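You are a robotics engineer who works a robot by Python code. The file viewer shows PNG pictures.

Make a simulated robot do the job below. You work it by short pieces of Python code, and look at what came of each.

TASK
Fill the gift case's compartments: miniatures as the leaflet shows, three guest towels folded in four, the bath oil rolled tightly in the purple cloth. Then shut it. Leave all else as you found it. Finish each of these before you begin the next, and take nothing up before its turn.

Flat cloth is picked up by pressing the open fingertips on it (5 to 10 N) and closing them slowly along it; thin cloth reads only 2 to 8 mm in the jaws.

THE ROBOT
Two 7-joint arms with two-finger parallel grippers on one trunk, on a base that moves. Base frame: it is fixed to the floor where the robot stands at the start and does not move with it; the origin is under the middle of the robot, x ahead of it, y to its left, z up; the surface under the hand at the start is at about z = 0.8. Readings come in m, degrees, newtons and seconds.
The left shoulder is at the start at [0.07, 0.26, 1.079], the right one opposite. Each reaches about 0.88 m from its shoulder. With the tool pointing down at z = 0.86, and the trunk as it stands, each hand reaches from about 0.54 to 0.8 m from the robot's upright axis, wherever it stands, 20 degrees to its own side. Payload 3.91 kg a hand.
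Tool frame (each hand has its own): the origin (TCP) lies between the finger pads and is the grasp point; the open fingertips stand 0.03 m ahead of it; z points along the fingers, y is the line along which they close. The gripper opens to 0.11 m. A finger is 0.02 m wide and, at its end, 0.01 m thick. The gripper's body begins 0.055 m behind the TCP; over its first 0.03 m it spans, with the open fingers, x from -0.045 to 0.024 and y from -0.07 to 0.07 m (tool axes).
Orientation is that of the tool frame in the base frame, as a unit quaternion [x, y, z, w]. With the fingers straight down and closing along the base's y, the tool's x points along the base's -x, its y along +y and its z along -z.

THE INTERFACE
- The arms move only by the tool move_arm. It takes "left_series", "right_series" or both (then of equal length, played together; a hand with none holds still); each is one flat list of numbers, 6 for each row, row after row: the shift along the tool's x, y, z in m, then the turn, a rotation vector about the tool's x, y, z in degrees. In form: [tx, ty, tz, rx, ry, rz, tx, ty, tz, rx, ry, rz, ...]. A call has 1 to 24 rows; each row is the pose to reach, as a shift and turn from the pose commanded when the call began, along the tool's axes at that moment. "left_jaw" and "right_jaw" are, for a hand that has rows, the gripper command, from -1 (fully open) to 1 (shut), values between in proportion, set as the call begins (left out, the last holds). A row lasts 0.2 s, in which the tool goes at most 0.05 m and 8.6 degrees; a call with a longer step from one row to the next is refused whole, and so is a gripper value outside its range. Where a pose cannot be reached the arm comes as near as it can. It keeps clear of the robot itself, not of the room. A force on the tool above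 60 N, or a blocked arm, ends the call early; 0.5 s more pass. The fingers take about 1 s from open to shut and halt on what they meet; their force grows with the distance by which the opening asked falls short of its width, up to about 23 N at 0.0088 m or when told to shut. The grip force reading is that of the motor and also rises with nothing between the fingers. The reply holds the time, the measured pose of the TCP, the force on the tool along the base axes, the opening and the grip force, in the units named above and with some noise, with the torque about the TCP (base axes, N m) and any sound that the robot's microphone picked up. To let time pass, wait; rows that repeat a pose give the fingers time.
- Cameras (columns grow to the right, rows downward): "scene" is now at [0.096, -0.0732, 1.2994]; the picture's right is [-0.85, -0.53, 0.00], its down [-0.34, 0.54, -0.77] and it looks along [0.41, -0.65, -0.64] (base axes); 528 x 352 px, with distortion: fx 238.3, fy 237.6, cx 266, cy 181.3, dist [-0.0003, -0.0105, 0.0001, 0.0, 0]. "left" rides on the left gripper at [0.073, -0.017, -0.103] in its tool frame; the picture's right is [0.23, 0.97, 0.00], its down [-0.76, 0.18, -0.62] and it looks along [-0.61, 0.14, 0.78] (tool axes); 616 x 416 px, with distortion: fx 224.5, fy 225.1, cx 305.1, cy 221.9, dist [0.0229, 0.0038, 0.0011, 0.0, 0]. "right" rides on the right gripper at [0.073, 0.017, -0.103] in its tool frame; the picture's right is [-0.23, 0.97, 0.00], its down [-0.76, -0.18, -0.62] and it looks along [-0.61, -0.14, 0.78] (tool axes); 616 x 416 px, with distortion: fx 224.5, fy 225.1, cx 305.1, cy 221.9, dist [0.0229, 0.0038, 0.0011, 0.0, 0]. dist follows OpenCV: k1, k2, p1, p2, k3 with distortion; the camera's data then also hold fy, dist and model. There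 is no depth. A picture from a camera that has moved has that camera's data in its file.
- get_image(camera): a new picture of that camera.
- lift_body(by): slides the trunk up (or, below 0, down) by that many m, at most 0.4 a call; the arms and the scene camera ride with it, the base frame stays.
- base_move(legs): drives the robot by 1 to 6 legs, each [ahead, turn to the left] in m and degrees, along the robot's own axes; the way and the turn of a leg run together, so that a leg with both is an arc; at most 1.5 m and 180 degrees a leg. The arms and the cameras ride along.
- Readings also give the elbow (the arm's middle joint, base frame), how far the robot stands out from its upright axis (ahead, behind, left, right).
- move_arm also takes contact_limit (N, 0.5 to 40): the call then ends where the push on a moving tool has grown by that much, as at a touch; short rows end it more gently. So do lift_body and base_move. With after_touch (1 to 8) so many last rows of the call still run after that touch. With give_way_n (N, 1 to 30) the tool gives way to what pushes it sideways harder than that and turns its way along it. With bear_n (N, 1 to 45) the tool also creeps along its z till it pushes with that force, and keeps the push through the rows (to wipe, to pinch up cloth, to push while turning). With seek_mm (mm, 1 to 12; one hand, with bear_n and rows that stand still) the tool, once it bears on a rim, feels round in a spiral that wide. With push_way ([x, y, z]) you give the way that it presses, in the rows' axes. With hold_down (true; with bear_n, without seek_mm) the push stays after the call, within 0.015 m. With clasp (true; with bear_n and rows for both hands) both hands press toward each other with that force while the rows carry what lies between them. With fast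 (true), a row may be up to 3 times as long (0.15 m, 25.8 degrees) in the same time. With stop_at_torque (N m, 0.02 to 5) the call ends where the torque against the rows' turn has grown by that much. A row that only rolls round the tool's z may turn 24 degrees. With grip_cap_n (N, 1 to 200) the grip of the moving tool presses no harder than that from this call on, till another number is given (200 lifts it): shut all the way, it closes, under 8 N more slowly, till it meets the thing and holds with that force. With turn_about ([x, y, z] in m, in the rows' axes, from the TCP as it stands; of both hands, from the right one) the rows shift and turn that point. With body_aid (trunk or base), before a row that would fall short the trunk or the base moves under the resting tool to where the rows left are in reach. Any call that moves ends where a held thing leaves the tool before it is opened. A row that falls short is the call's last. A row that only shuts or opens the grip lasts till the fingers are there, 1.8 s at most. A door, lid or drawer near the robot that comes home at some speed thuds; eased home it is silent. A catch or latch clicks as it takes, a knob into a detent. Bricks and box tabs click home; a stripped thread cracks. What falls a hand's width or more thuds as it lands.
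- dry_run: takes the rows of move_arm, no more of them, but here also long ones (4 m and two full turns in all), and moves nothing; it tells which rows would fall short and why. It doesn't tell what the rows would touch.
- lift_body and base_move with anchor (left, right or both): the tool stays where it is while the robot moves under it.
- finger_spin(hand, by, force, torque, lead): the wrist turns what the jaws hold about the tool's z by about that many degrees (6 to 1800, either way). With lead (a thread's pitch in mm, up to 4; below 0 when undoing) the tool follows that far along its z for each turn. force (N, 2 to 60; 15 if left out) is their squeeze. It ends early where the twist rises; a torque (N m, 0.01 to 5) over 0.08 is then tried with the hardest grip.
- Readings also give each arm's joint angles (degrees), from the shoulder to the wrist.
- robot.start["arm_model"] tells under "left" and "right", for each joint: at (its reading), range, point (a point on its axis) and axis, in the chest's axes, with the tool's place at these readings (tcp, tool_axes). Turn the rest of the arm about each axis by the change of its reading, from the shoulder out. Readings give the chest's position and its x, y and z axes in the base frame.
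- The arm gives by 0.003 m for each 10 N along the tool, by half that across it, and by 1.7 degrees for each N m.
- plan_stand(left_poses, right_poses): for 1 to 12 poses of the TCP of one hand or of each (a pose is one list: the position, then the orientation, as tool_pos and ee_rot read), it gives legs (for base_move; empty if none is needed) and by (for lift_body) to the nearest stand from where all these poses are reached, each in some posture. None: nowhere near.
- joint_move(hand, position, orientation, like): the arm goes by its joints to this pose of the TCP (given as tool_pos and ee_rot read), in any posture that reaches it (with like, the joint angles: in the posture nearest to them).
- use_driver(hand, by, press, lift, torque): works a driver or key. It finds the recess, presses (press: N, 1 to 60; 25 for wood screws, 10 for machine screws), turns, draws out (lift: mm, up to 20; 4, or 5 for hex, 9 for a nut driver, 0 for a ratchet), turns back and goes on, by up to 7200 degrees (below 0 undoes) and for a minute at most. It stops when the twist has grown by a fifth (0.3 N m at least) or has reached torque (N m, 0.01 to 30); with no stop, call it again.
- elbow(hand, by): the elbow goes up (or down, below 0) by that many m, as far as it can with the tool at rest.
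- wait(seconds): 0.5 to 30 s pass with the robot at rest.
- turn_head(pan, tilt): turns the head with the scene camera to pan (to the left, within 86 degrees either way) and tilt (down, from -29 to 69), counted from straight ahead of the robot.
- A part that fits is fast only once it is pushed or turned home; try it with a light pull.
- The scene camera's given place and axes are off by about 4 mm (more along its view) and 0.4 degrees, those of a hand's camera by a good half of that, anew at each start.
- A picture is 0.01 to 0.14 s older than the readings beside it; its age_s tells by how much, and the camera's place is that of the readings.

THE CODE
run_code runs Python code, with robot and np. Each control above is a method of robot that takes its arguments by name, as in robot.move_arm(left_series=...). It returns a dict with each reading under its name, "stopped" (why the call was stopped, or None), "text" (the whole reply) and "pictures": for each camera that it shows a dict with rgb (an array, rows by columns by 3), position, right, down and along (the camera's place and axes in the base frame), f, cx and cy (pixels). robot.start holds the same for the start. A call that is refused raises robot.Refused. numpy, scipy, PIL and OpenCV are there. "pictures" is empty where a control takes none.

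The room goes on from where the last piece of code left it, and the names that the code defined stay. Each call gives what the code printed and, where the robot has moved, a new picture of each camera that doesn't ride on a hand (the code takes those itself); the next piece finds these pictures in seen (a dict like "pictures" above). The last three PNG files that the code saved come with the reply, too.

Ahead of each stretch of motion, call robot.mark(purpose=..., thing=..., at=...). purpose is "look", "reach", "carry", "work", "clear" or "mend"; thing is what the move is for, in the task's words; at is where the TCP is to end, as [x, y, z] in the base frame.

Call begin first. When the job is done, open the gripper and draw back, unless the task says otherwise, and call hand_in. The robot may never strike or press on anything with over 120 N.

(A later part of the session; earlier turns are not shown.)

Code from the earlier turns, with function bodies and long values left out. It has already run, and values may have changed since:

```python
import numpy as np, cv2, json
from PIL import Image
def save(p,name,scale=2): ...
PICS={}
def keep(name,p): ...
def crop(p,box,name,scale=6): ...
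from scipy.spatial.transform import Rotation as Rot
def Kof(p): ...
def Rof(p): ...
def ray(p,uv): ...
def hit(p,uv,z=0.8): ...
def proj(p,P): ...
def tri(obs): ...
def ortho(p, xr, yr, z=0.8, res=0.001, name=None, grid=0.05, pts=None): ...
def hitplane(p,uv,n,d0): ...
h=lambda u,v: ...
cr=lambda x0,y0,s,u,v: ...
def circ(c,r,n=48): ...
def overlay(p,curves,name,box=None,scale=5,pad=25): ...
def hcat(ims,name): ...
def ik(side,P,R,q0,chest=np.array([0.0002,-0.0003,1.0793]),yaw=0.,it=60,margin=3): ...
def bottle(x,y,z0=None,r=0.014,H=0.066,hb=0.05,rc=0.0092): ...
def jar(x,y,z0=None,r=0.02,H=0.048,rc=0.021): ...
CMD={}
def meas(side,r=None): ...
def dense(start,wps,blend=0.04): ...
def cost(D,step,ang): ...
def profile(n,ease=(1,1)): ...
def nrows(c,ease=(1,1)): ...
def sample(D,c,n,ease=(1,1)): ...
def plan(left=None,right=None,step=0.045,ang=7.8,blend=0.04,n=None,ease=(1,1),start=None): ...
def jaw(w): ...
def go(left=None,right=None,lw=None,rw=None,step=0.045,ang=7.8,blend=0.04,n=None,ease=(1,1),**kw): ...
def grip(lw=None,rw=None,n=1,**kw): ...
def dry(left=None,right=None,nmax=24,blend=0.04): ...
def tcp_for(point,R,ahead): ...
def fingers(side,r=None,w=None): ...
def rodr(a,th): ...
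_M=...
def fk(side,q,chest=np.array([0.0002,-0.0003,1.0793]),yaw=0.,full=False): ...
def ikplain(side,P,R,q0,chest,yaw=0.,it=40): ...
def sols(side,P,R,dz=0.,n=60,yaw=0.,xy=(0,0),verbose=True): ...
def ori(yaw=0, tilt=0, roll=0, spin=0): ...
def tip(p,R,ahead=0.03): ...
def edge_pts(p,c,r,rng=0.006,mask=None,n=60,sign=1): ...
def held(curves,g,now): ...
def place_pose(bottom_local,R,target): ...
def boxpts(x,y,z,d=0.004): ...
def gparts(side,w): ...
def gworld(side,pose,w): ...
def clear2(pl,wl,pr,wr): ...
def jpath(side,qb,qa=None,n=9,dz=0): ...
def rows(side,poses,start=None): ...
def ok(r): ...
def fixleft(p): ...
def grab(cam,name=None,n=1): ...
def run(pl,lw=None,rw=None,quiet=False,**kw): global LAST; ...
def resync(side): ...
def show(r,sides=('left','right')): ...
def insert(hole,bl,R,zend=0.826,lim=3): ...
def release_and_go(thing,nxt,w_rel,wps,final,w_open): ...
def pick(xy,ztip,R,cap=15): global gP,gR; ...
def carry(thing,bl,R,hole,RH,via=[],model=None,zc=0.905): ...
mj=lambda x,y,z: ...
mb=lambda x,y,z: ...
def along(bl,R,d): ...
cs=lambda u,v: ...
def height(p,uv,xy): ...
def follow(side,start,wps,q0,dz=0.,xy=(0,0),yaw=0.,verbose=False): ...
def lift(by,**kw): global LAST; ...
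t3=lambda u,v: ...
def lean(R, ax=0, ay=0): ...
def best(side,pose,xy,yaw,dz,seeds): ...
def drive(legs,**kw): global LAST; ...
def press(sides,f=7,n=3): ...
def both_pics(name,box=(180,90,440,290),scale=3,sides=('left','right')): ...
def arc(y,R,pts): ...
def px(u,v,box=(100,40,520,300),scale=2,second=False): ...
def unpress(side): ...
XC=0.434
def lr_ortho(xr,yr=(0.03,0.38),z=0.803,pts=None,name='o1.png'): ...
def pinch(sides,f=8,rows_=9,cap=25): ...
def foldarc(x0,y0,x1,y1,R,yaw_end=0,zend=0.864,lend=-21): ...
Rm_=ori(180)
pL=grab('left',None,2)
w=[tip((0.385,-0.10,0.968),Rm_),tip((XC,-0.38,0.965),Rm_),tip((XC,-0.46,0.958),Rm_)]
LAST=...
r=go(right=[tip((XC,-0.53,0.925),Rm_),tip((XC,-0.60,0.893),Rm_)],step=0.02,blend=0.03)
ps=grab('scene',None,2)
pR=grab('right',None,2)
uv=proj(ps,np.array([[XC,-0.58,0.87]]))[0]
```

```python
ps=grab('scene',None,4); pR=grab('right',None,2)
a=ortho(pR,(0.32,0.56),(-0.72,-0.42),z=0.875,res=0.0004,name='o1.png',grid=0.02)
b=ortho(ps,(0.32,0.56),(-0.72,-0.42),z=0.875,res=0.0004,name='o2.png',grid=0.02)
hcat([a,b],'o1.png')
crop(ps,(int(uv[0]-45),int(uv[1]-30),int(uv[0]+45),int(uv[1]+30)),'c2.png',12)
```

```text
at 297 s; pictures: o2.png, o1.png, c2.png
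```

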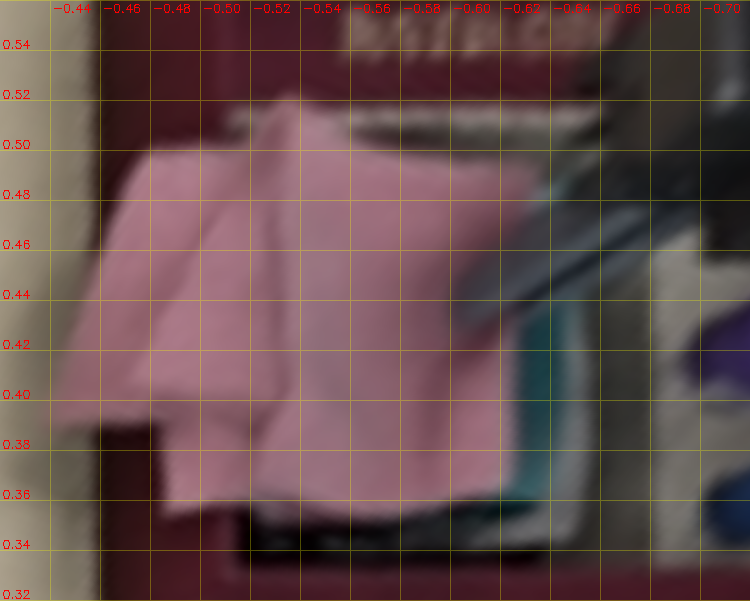

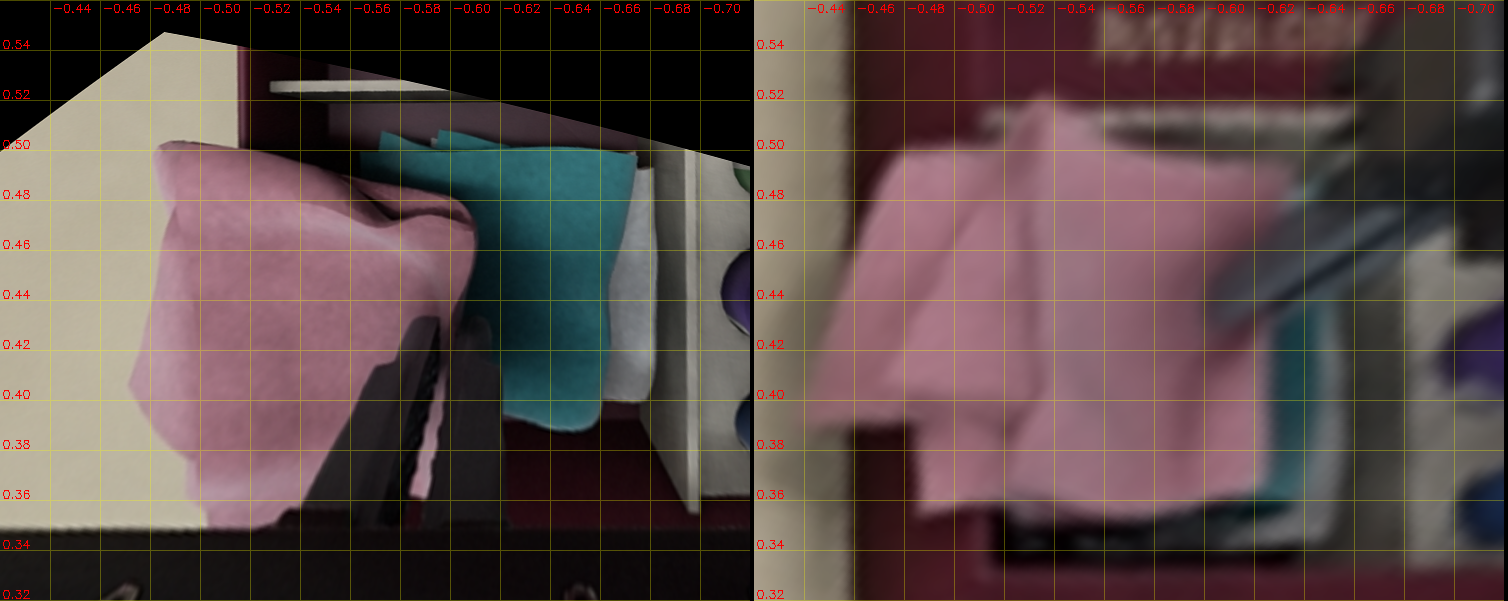

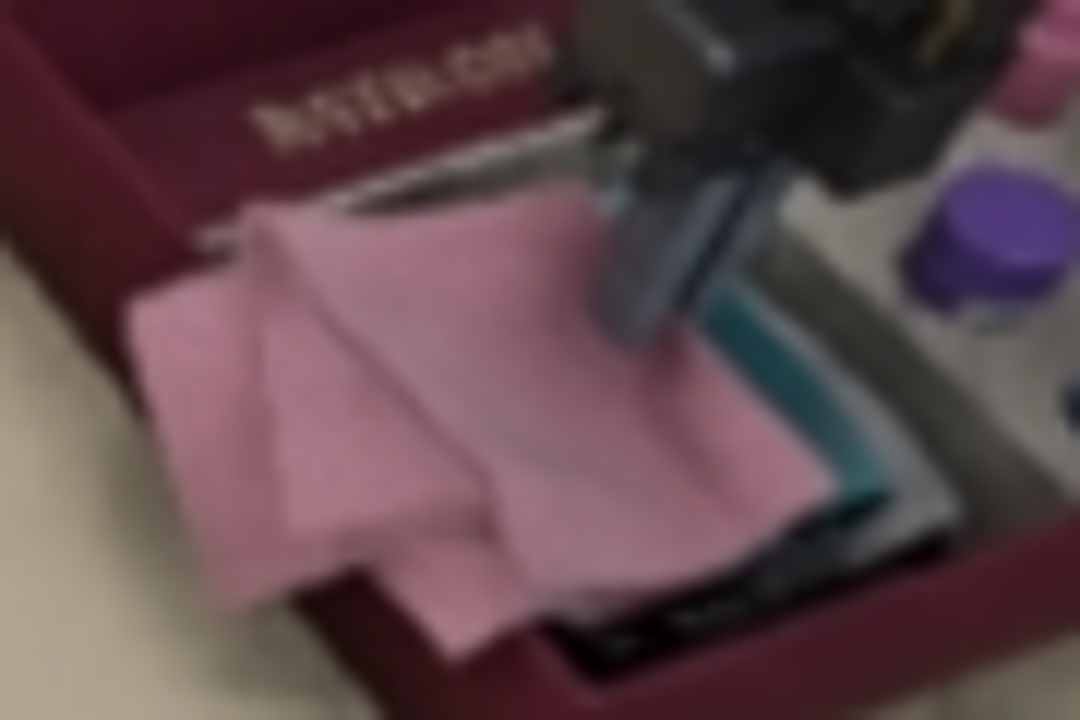

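```python
def side_ortho(p,xr,zr,y,res=0.0003,name='so.png',grid=0.02):
    xs=np.arange(xr[1],xr[0],-res); zs=np.arange(zr[1],zr[0],-res)
    Z,X=np.meshgrid(zs,xs,indexing='ij')
    uv=proj(p,np.c_[X.ravel(),np.full(X.size,y),Z.ravel()]).astype(np.float32)
    im=cv2.remap(p['rgb'],uv[:,0].reshape(X.shape),uv[:,1].reshape(X.shape),cv2.INTER_CUBIC)
    ov=im.copy()
    for x in np.arange(np.ceil(xr[0]/grid)*grid,xr[1],grid):
        c=int(round((xr[1]-x)/res)); cv2.line(ov,(c,0),(c,im.shape[0]),(255,255,0),1)
    for z in np.arange(np.ceil(zr[0]/grid)*grid,zr[1],grid):
        r=int(round((zr[1]-z)/res)); cv2.line(ov,(0,r),(im.shape[1],r),(255,255,0),1)
    im=cv2.addWeighted(ov,0.25,im,0.75,0)
    for x in np.arange(np.ceil(xr[0]/grid)*grid,xr[1],grid):
        c=int(round((xr[1]-x)/res)); cv2.putText(im,'%.2f'%x,(c+2,12),0,0.4,(255,0,0),1)
    for z in np.arange(np.ceil(zr[0]/grid)*grid,zr[1],grid):
        r=int(round((zr[1]-z)/res)); cv2.putText(im,'%.2f'%z,(2,r-2),0,0.4,(255,0,0),1)
    Image.fromarray(im).save(name); return im
side_ortho(PICS['s_pk_case'],(0.33,0.55),(0.78,1.0),-0.455)
p=PICS['s_pk_case']; uv=proj(p,np.array([[XC,-0.46,0.90]]))[0]
im=p['rgb'][int(uv[1]-30):int(uv[1]+30),int(uv[0]-30):int(uv[0]+30)].astype(float)
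im=np.clip((im-60)*2.0,0,255).astype(np.uint8)
Image.fromarray(im).resize((900,900),Image.LANCZOS).save('c.png')
print(ps['position'])
```

```text
[ 0.0504 -0.0247  1.48  ]
at 297 s; pictures: so.png, c.png
```

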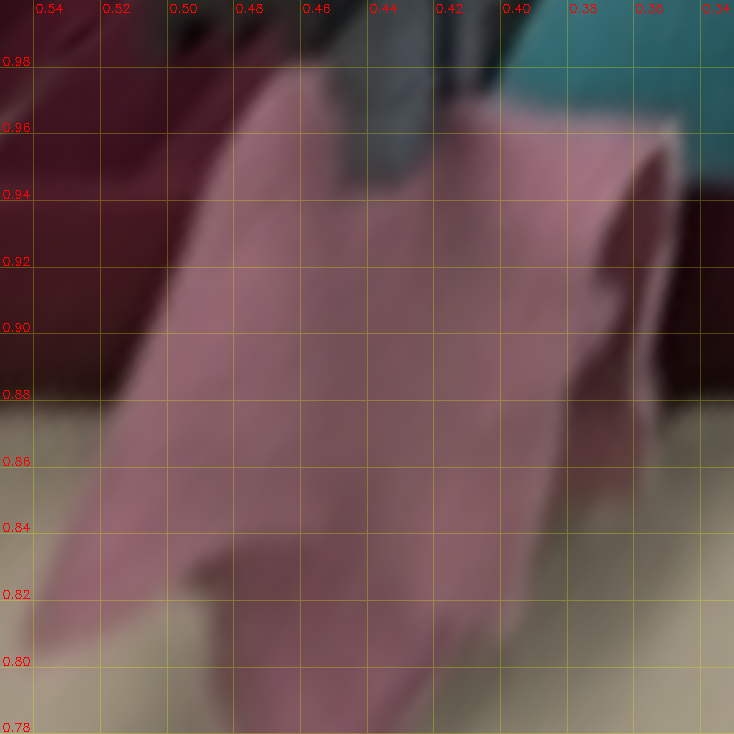

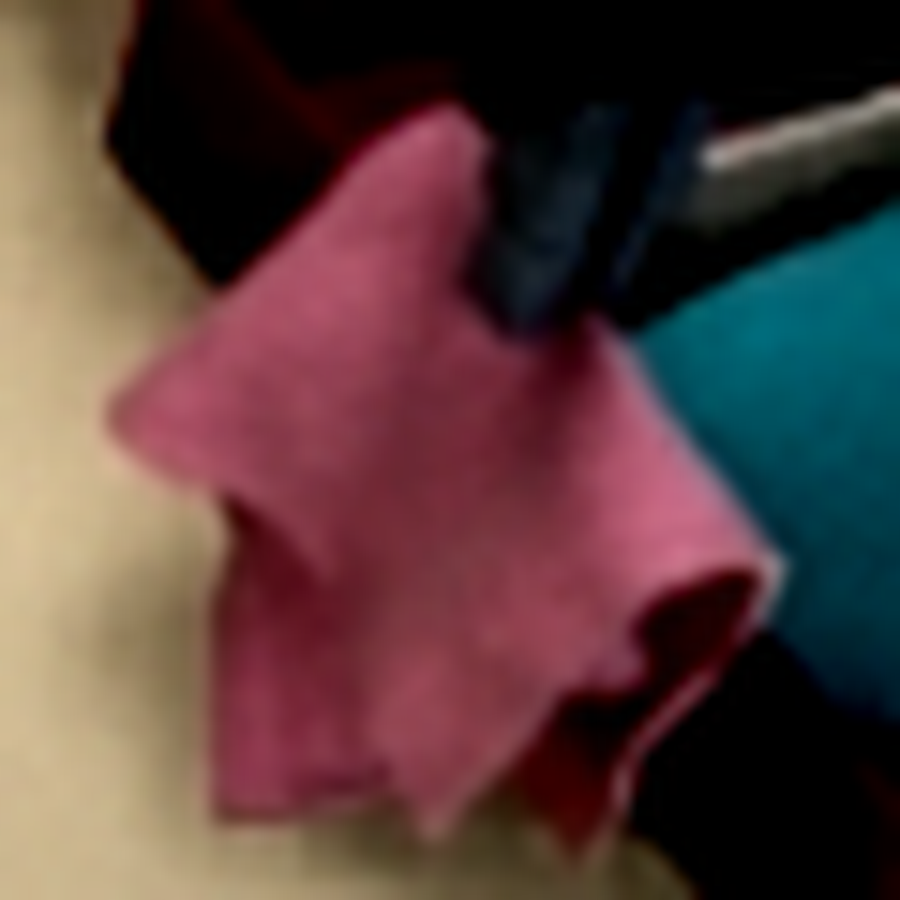

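```python
def Rty(tilt,yaw): # lean toward +x by tilt, then yaw about z relative to 180
    return Rot.from_euler('z',yaw-180,degrees=True).as_matrix()@lean(Rm_,tilt)
w_up=[tip((0.42,-0.555,0.945),Rty(10,180)),tip((0.40,-0.49,0.99),Rty(25,180)),tip((0.388,-0.445,0.995),Rty(34,180))]
w_in=[tip((0.386,-0.49,0.955),Rty(32,175)),tip((0.386,-0.535,0.93),Rty(25,165)),tip((0.392,-0.585,0.905),Rty(12,156)),tip((0.415,-0.625,0.89),Rty(3,165)),tip((0.442,-0.657,0.868),Rty(0,180))]
r=dry(right=w_up+w_in,blend=0.02)
print(follow('right',CMD['right'],w_up+w_in,LAST['right_joint angles'],dz=0.197,xy=(-0.0686,-0.0074),yaw=13.2,verbose=True))
print(_M['right']['rg'])
```

```text
rows 14 | every row is in reach
[ 0.43 -0.59  0.93] [  89   87 -106   84  -71    1  -79] 0.0
[ 0.42 -0.57  0.95] [ 80  91 -92  94 -72  -2 -74] 0.0
[ 0.41 -0.55  0.97] [ 67  95 -78 104 -68  -5 -69] 0.0
[ 0.4  -0.53  0.99] [ 58  99 -71 113 -63  -7 -63] 0.0
[ 0.4  -0.51  1.  ] [ 53 103 -68 121 -57 -11 -59] 0.0
[ 0.39 -0.49  1.01] [ 50 106 -67 128 -51 -17 -56] 0.0
[ 0.38 -0.47  1.02] [ 47 108 -68 135 -44 -24 -54] 0.0
[ 0.37 -0.46  1.01] [ 44 108 -74 137 -33 -31 -57] 0.0
[ 0.37 -0.48  0.99] [ 42 108 -76 133 -29 -30 -59] 0.0
[ 0.37 -0.5   0.97] [ 39 107 -75 129 -30 -28 -56] 0.0
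[ 0.37 -0.52  0.96] [ 37 106 -73 125 -33 -25 -52] 0.0
[ 0.38 -0.54  0.95] [ 35 105 -70 121 -38 -21 -48] 0.0
[ 0.38 -0.55  0.95] [ 33 103 -66 116 -42 -17 -46] 0.0
[ 0.38 -0.57  0.94] [ 31 101 -62 110 -47 -11 -46] 0.0
[ 0.39 -0.59  0.93] [ 28  98 -57 101 -53  -5 -50] 0.0
[ 0.4  -0.61  0.93] [ 26  94 -51  92 -59  -1 -58] 0.0
[ 0.41 -0.62  0.92] [ 27  90 -47  82 -67   1 -69] 0.0
[ 0.42 -0.63  0.91] [ 42  86 -60  74 -71   1 -79] 0.0
[ 0.43 -0.65  0.91] [ 60  83 -79  67 -70   4 -87] 0.0
[ 0.44 -0.65  0.9 ] [ 71  81 -93  62 -69   7 -92] 0.0
[ 0.44 -0.66  0.9 ] [ 75  80 -99  59 -68  10 -95] 0.0
(np.float64(0.0), 7, array([ 75,  80, -99,  59, -68,  10, -95]))
[[ -66.  170.]
 [ -23.  147.]
 [-147.  147.]
 [   2.  144.]
 [ -84.   84.]
 [-115.  115.]
 [-172.  172.]]
at 297 s; pictures: scene
```

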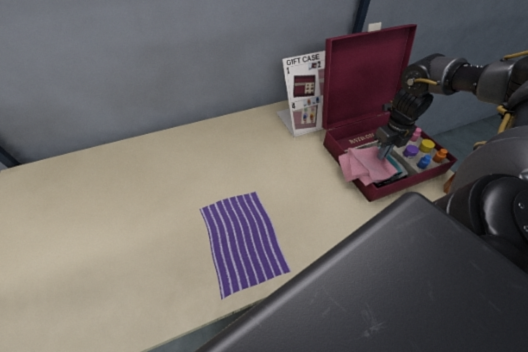

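```python
robot.mark(purpose='mend',thing='pink guest towel',at=list(w_up[-1][0]))
r=go(right=w_up,step=0.025,ang=6,blend=0.02)
ps=grab('scene','s_pk_tilt',4); pR=grab('right','r_pk_tilt',2)
side_ortho(ps,(0.28,0.55),(0.78,1.04),-0.44)
uv=proj(ps,np.array([[0.39,-0.445,0.93]]))[0]
crop(ps,(int(uv[0]-45),int(uv[1]-40),int(uv[0]+45),int(uv[1]+40)),'c2.png',10)
crop(pR,(140,40,500,300),'c.png',3)
print(LAST['right_elbow'])
```

```text
t=299.0 stopped=None
  right [ 0.3698 -0.446   1.0186] err [-1.4 -1.  -1.3] 0.1deg F [0.2, -0.5, -0.4] w 0.0059 g 4.5 q [ 104  108 -107  141  -64  -30  -52]
[0.063, -0.624, 1.247]
at 301 s; pictures: scene, so.png, c2.png, c.png
```

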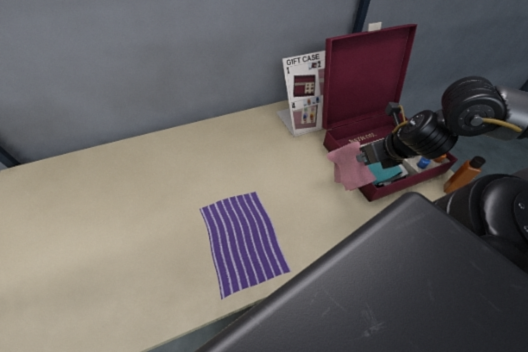

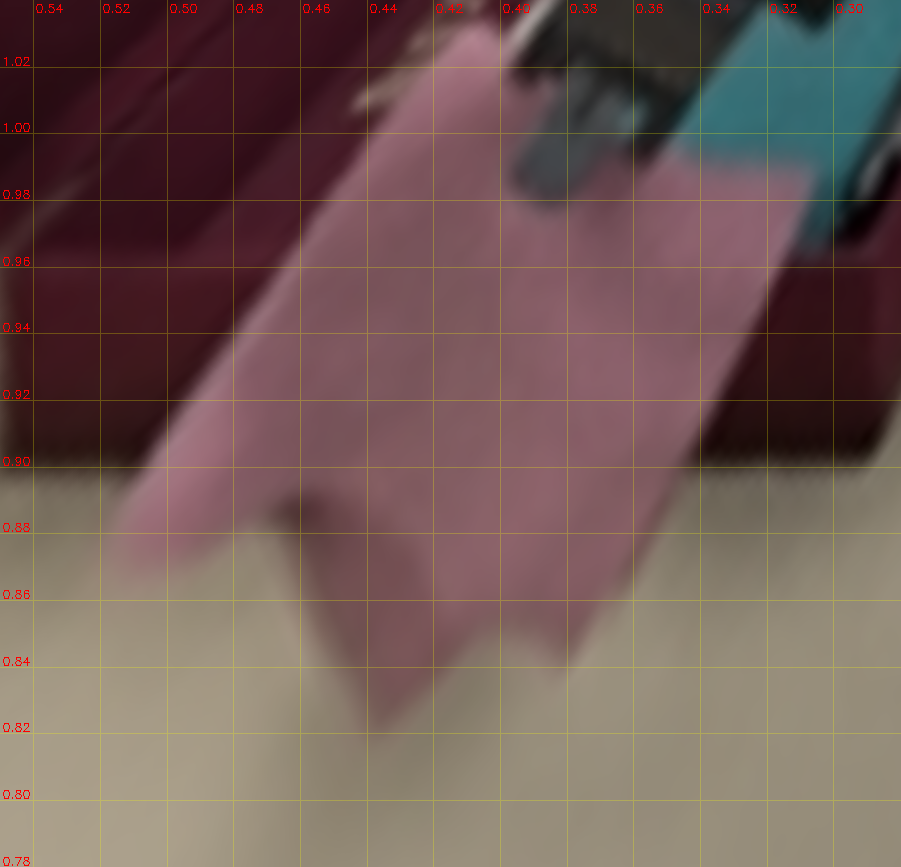

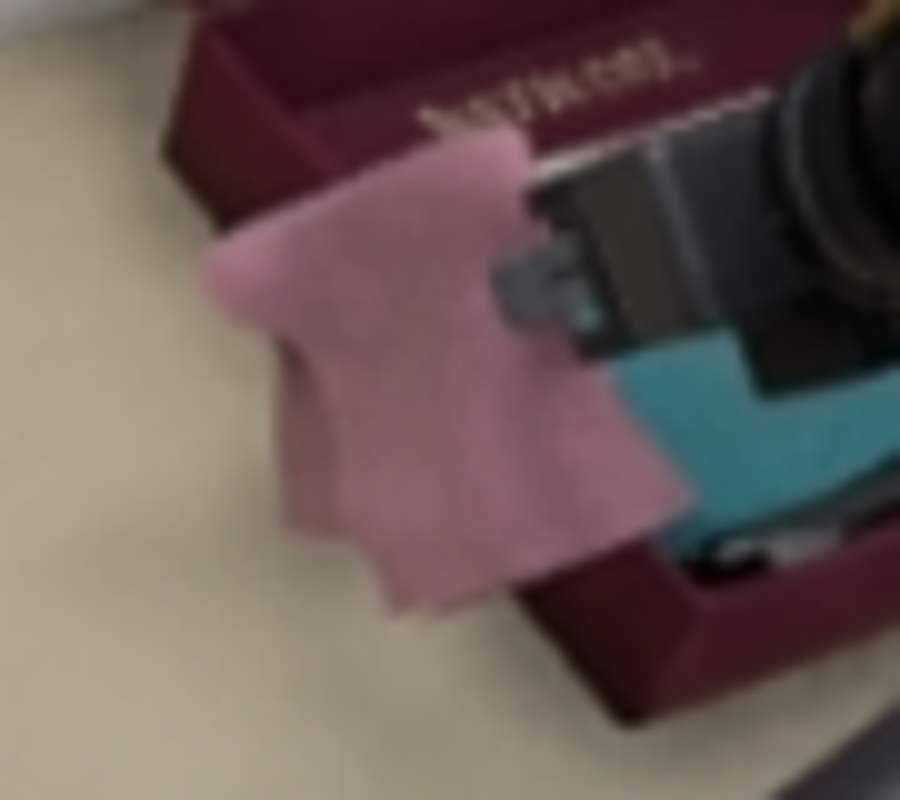

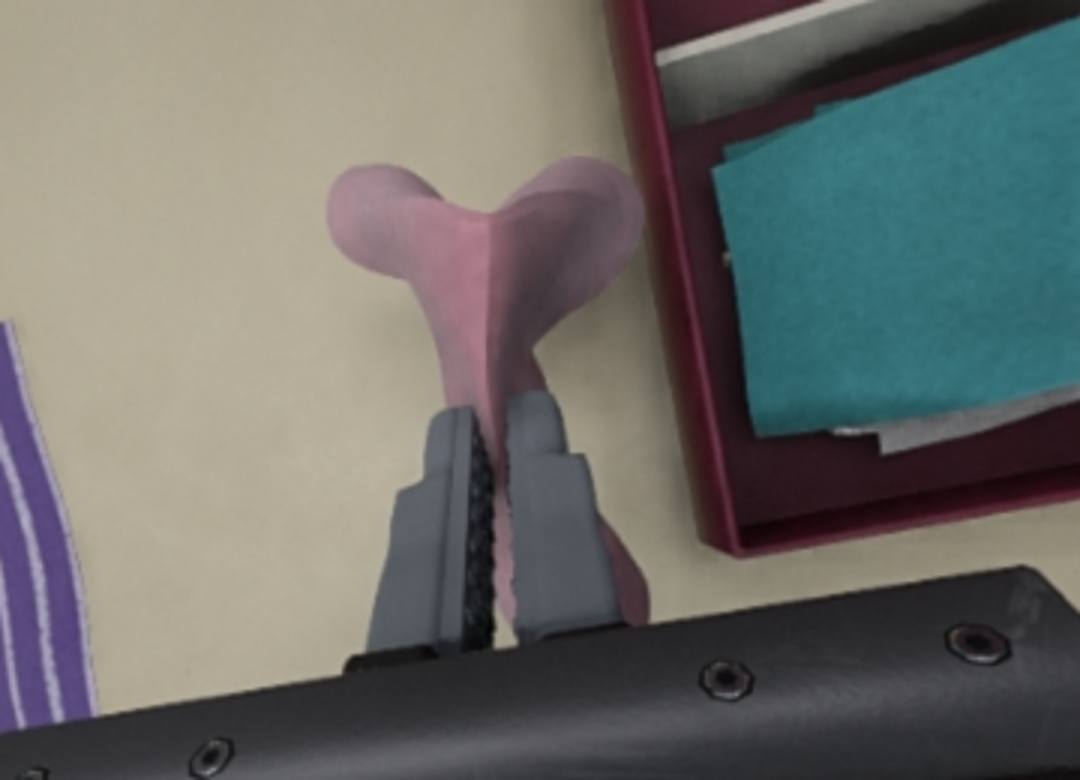

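```python
w_a=[tip((0.405,-0.455,0.985),Rty(48,180))]
w_in=[tip((0.39,-0.495,0.96),Rty(42,170)),tip((0.38,-0.535,0.94),Rty(30,156)),tip((0.382,-0.585,0.912),Rty(14,146)),tip((0.41,-0.625,0.893),Rty(3,160)),tip((0.442,-0.657,0.868),Rty(0,180))]
r=dry(right=w_a+w_in,blend=0.02)
print(follow('right',CMD['right'],w_a+w_in,LAST['right_joint angles'],dz=0.197,xy=(-0.0686,-0.0074),yaw=13.2,verbose=True))
print(LAST['chest position'])
```

```text
rows 14 | every row is in reach
[ 0.37 -0.45  1.02] [ 81 108 -96 140 -48 -33 -57] 0.0
[ 0.38 -0.45  1.01] [ 71 110 -98 139 -28 -36 -69] 0.0
[ 0.38 -0.46  1.  ] [  62  110 -102  137   -6  -39  -81] 0.0
[ 0.37 -0.48  0.99] [ 53 109 -98 136  -3 -40 -77] 0.0
[ 0.37 -0.49  0.98] [ 46 109 -91 134  -8 -41 -69] 0.0
[ 0.37 -0.5   0.98] [ 41 108 -85 133 -15 -40 -59] 0.0
[ 0.37 -0.51  0.97] [ 37 107 -78 131 -23 -39 -50] 0.0
[ 0.37 -0.52  0.97] [ 35 107 -73 129 -31 -35 -43] 0.0
[ 0.37 -0.54  0.96] [ 33 106 -69 125 -37 -31 -37] 0.0
[ 0.37 -0.55  0.96] [ 31 105 -66 121 -41 -25 -34] 0.0
[ 0.37 -0.56  0.95] [ 29 103 -62 116 -45 -19 -33] 0.0
[ 0.38 -0.58  0.94] [ 27 101 -58 109 -49 -11 -36] 0.0
[ 0.39 -0.6   0.93] [ 24  99 -53 101 -53  -5 -43] 0.0
[ 0.4  -0.61  0.93] [ 21  96 -47  93 -58  -1 -51] 0.0
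[ 0.41 -0.62  0.92] [ 19  92 -41  86 -64   1 -61] 0.0
[ 0.42 -0.63  0.92] [ 28  88 -46  78 -70   1 -72] 0.0
[ 0.42 -0.64  0.91] [ 48  85 -65  71 -71   2 -80] 0.0
[ 0.43 -0.65  0.91] [ 64  83 -83  66 -70   5 -87] 0.0
[ 0.44 -0.65  0.9 ] [ 72  81 -95  62 -68   8 -92] 0.0
[ 0.44 -0.66  0.9 ] [  75   80 -100   59  -68   10  -95] 0.0
(np.float64(0.0), 4, array([  75,   80, -100,   59,  -68,   10,  -95]))
[-0.0687, -0.008, 1.2763]
at 301 s; pictures: scene
```

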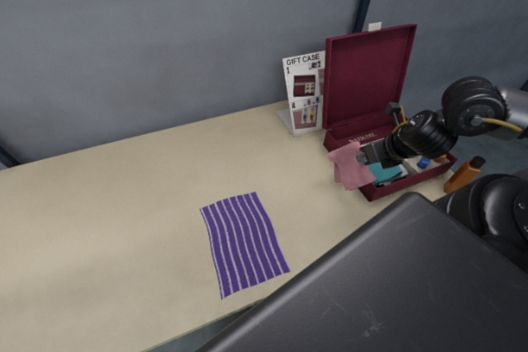

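```python
robot.mark(purpose='carry',thing='pink guest towel',at=list(w_a[-1][0]))
r=go(right=w_a,step=0.02,ang=5,blend=0.02)
ps=grab('scene','s_pk_tilt2',4); pR=grab('right','r_pk_tilt2',2)
side_ortho(ps,(0.28,0.55),(0.78,1.04),-0.45)
uv=proj(ps,np.array([[0.40,-0.455,0.93]]))[0]
crop(ps,(int(uv[0]-45),int(uv[1]-40),int(uv[0]+45),int(uv[1]+40)),'c2.png',10)
crop(pR,(140,40,500,300),'c.png',3)
print(LAST['right_elbow'])
```

```text
t=302.7 stopped=None
  right [ 0.3813 -0.4564  1.0039] err [-1.4 -1.4 -1.2] 0.3deg F [0.5, -0.3, -0.4] w 0.0059 g 4.7 q [ 116  121 -126  138  -39  -38  -82]
[-0.011, -0.607, 1.185]
at 303 s; pictures: scene, so.png, c2.png, c.png
```

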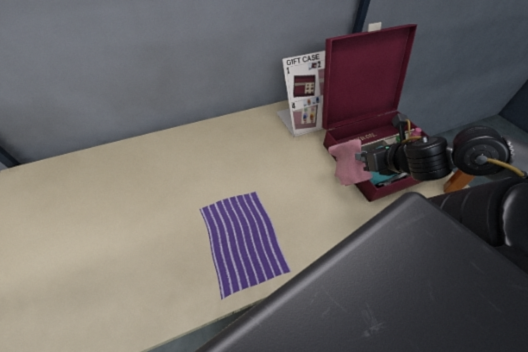

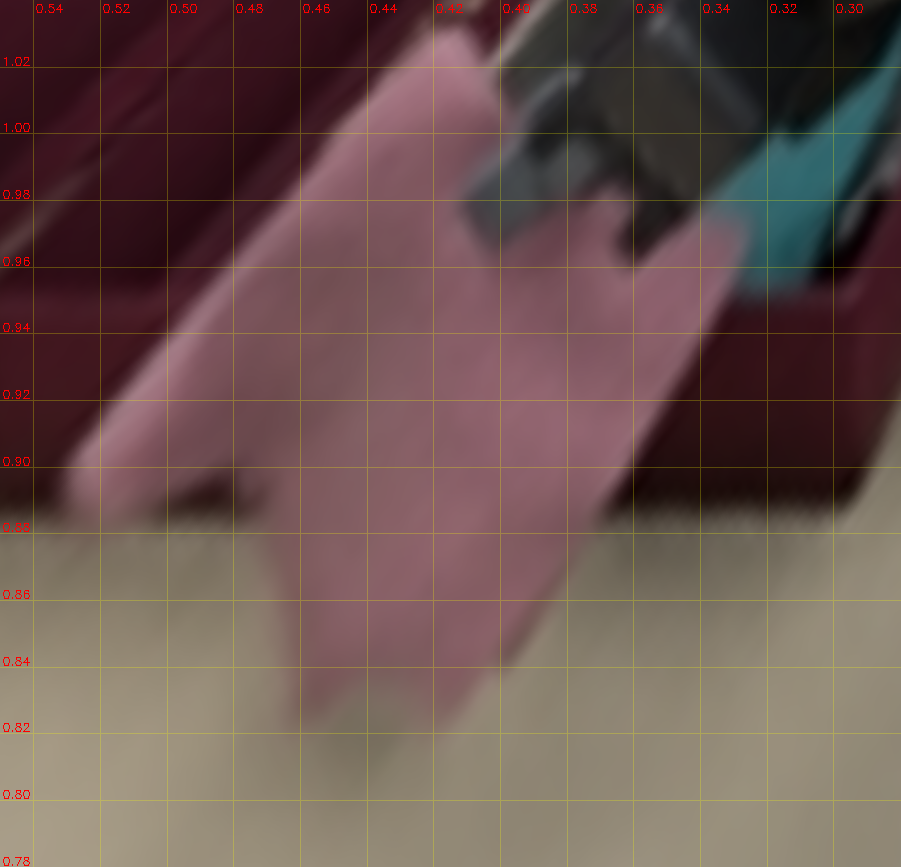

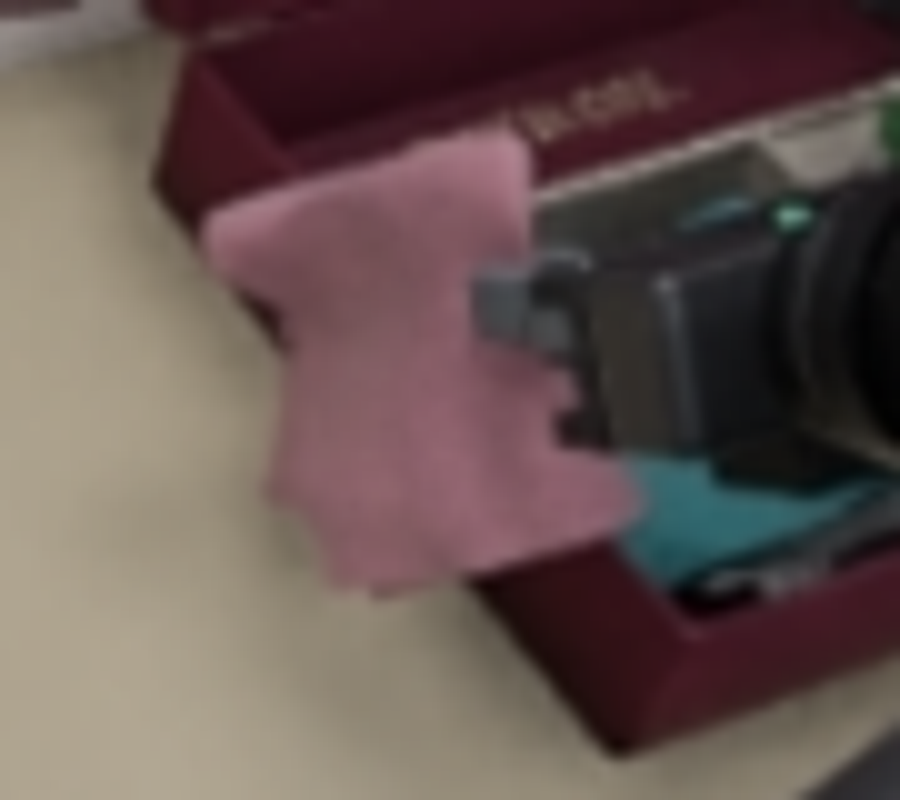

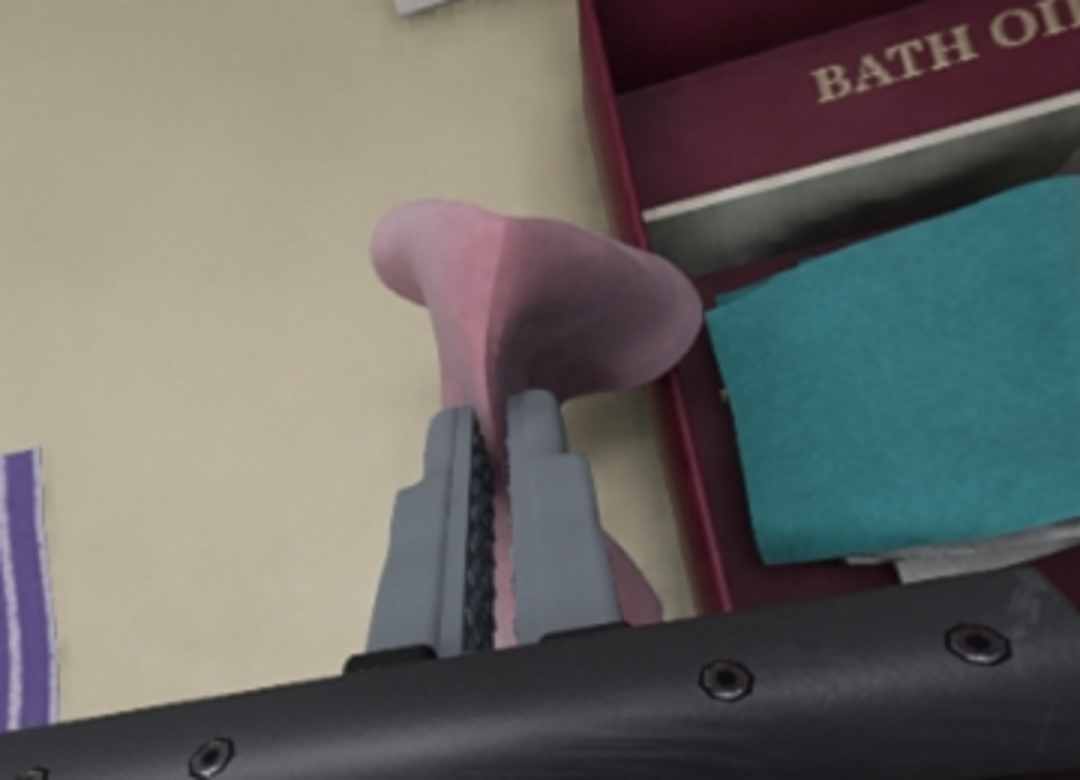

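```python
w_b=[tip((0.41,-0.385,0.96),Rty(44,180)),tip((0.405,-0.445,0.908),Rty(42,178)),tip((0.397,-0.50,0.903),Rty(34,166)),tip((0.392,-0.545,0.90),Rty(20,153)),tip((0.397,-0.59,0.897),Rty(8,149))]
r=dry(right=w_b,blend=0.02)
if ok(r):
    robot.mark(purpose='carry',thing='pink guest towel',at=list(w_b[-1][0]))
    r=go(right=w_b,step=0.018,ang=5,blend=0.02)
    ps=grab('scene',None,4); pR=grab('right',None,2)
    a=ortho(pR,(0.28,0.56),(-0.72,-0.42),z=0.875,res=0.0004,name='o1.png',grid=0.02)
    b=ortho(ps,(0.28,0.56),(-0.72,-0.42),z=0.875,res=0.0004,name='o1.png',grid=0.02)
    hcat([a,b],'o1.png')
    uv=proj(ps,np.array([[0.42,-0.56,0.87]]))[0]
    crop(ps,(int(uv[0]-50),int(uv[1]-36),int(uv[0]+50),int(uv[1]+36)),'c2.png',10)
    save(pR,'r.png')
```

```text
rows 11 | every row is in reach
t=307.6 stopped=None
  right [ 0.392  -0.5888  0.9253] err [-1.4 -1.  -1.4] 0.3deg F [0.1, 0.4, -0.6] w 0.0059 g 4.0 q [  89   95 -108   98  -65   -8  -43]
at 309 s; pictures: scene, o1.png, c2.png, r.png
```

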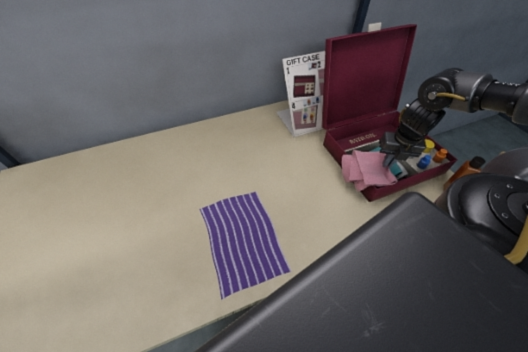

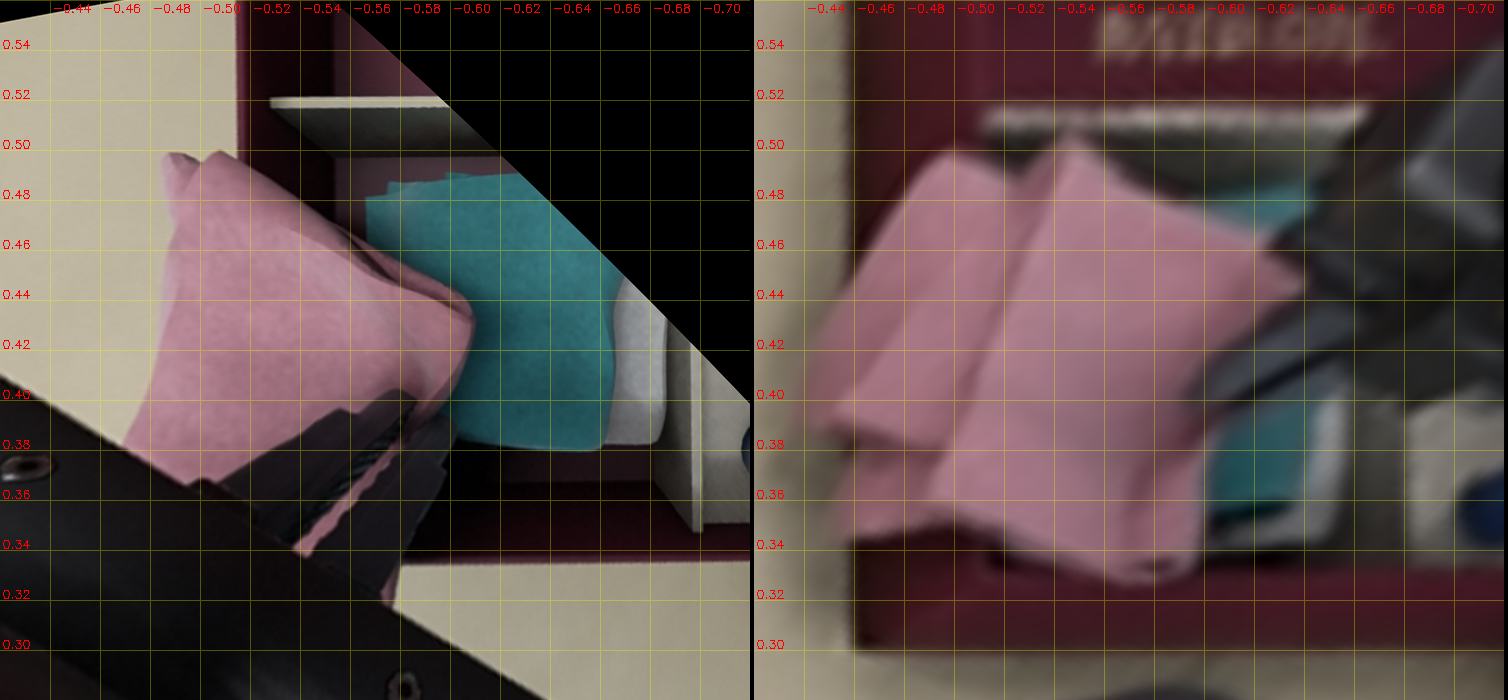

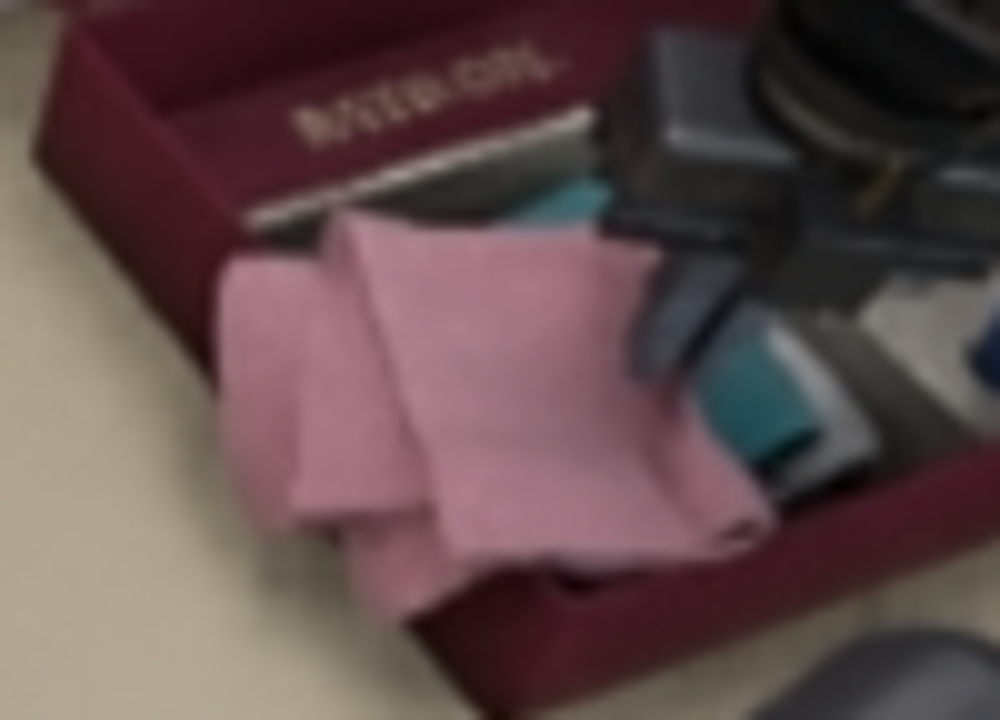

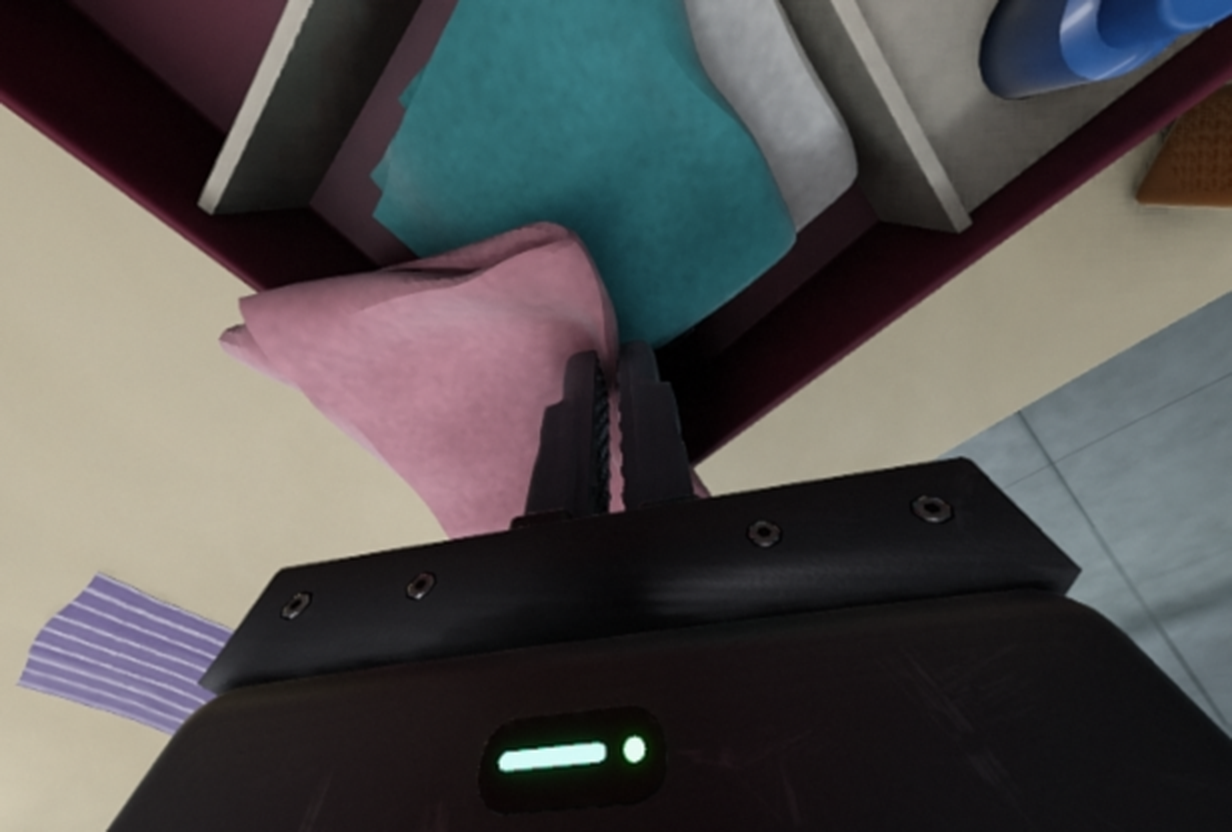

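```python
w_c=[tip((0.422,-0.622,0.893),Rty(2,165)),tip((0.445,-0.655,0.886),Rty(0,182))]
robot.mark(purpose='carry',thing='pink guest towel',at=list(w_c[-1][0]))
r=go(right=w_c,step=0.015,ang=5,blend=0.02)
def look_comp(z=0.865,sc=10):
    ps=grab('scene',None,4); pR=grab('right',None,2)
    a=ortho(pR,(0.31,0.56),(-0.74,-0.47),z=z,res=0.0004,name='o1.png',grid=0.02)
    b=ortho(ps,(0.31,0.56),(-0.74,-0.47),z=z,res=0.0004,name='o1.png',grid=0.02)
    hcat([a,b],'o1.png')
    uv=proj(ps,np.array([[0.43,-0.60,0.87]]))[0]
    crop(ps,(int(uv[0]-50),int(uv[1]-36),int(uv[0]+50),int(uv[1]+36)),'c2.png',sc)
    save(pR,'r.png'); return ps,pR
ps,pR=look_comp(0.872)
```

```text
t=311.2 stopped=None
  right [ 0.4428 -0.6559  0.9145] err [-2.2 -0.9 -1.5] 0.4deg F [0.0, 0.4, -0.6] w 0.0056 g 4.2 q [  85   80 -109   62  -68   10  -95]
at 311 s; pictures: scene, o1.png, c2.png, r.png
```

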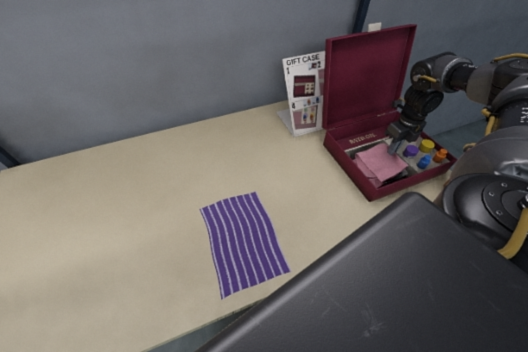

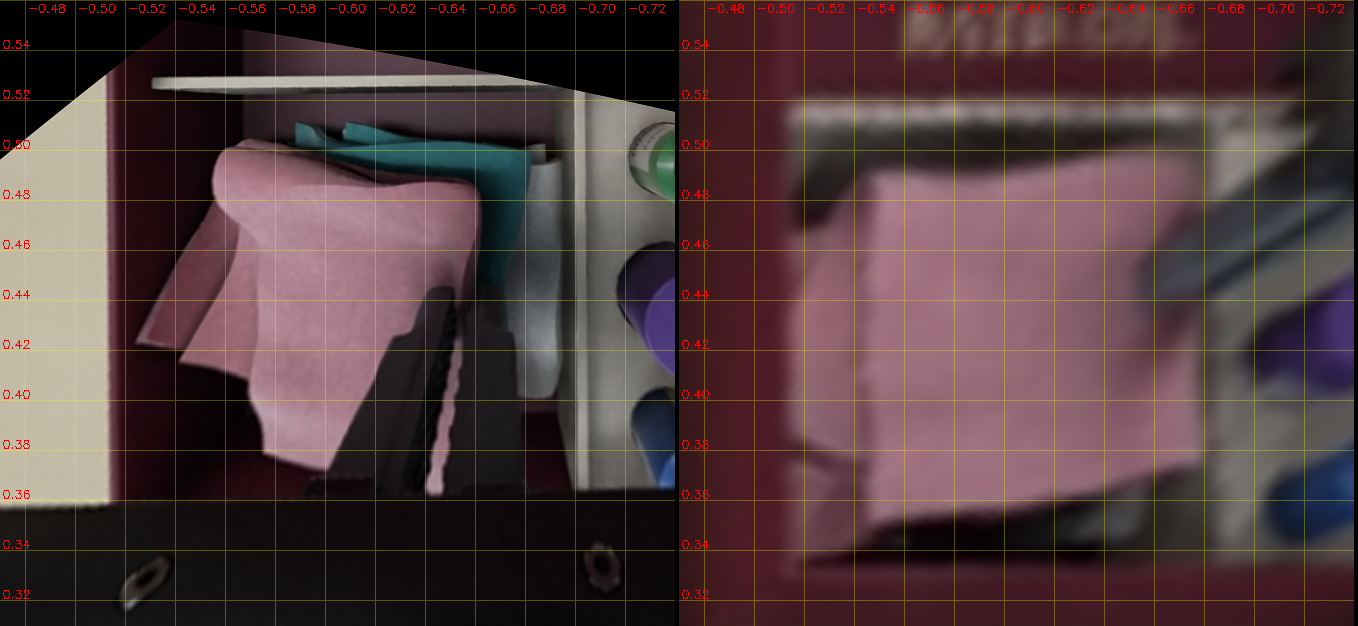

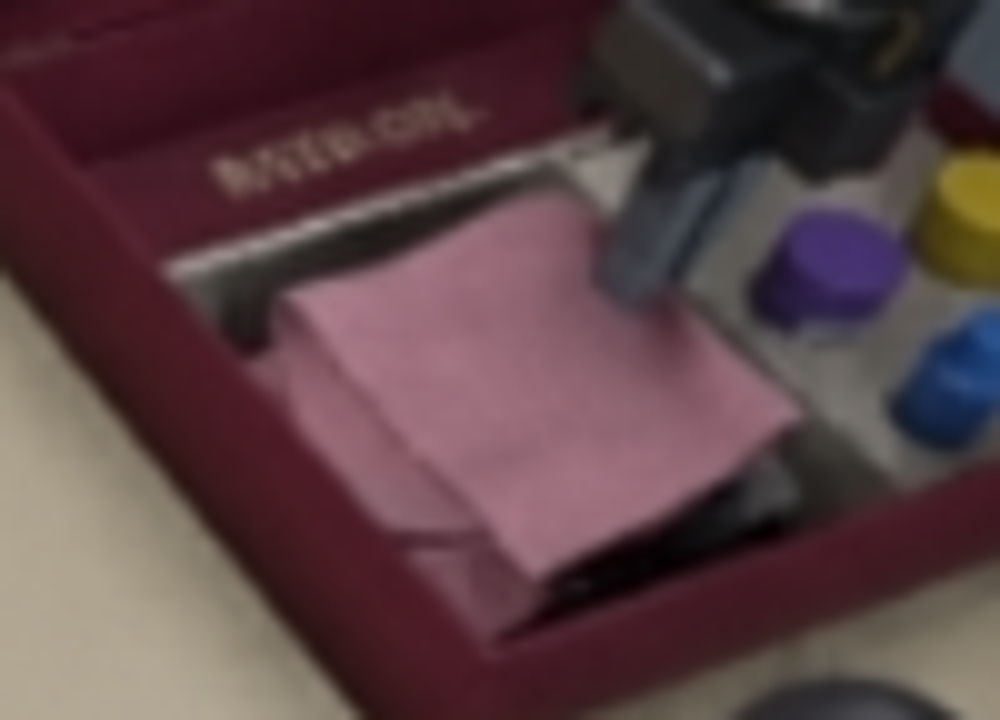

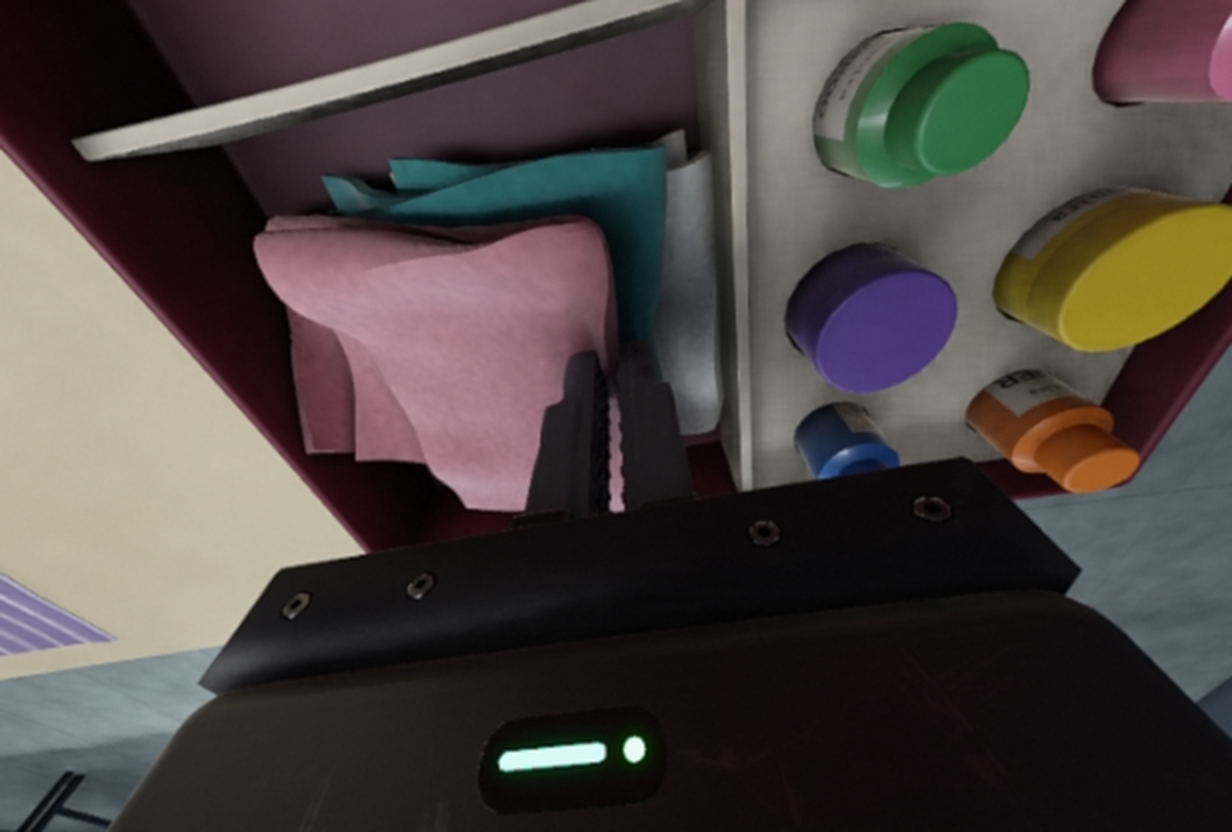

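```python
PICS['r_pk_in']=pR; PICS['s_pk_in']=ps
for k in ['r17','r18','r19','r20','r21','r_pk_case','r_pk_tilt','r_pk_tilt2','r_pk_in']:
    print(k,np.round(PICS[k]['position'],3),np.round(PICS[k]['along'],2))
ims=[ortho(PICS[k],(0.33,0.54),(-0.72,-0.50),z=0.83,res=0.0005,name='o1.png',grid=0.02) for k in ['r_pk_case','r_pk_tilt','r_pk_tilt2']]
hcat(ims,'o1.png')
ims=[ortho(PICS[k],(0.33,0.54),(-0.72,-0.50),z=0.82,res=0.0005,name='o2.png',grid=0.02) for k in ['r18','r19','r20','r21']]
hcat(ims,'o2.png')
```

```text
r17 [0.221 0.03  0.969] [ 0.14  0.61 -0.78]
r18 [0.472 0.187 0.998] [-0.61  0.14 -0.78]
r19 [ 0.506 -0.617  1.068] [-0.61  0.14 -0.78]
r20 [0.412 0.184 0.997] [-0.61  0.14 -0.78]
r21 [ 0.505 -0.616  1.067] [-0.6   0.14 -0.78]
r_pk_case [ 0.505 -0.479  1.089] [-0.6   0.14 -0.78]
r_pk_tilt [ 0.372 -0.463  1.145] [-0.07  0.14 -0.99]
r_pk_tilt2 [ 0.353 -0.473  1.126] [ 0.18  0.14 -0.97]
r_pk_in [ 0.516 -0.67   1.017] [-0.61  0.12 -0.78]
at 311 s; pictures: o1.png, o2.png
```

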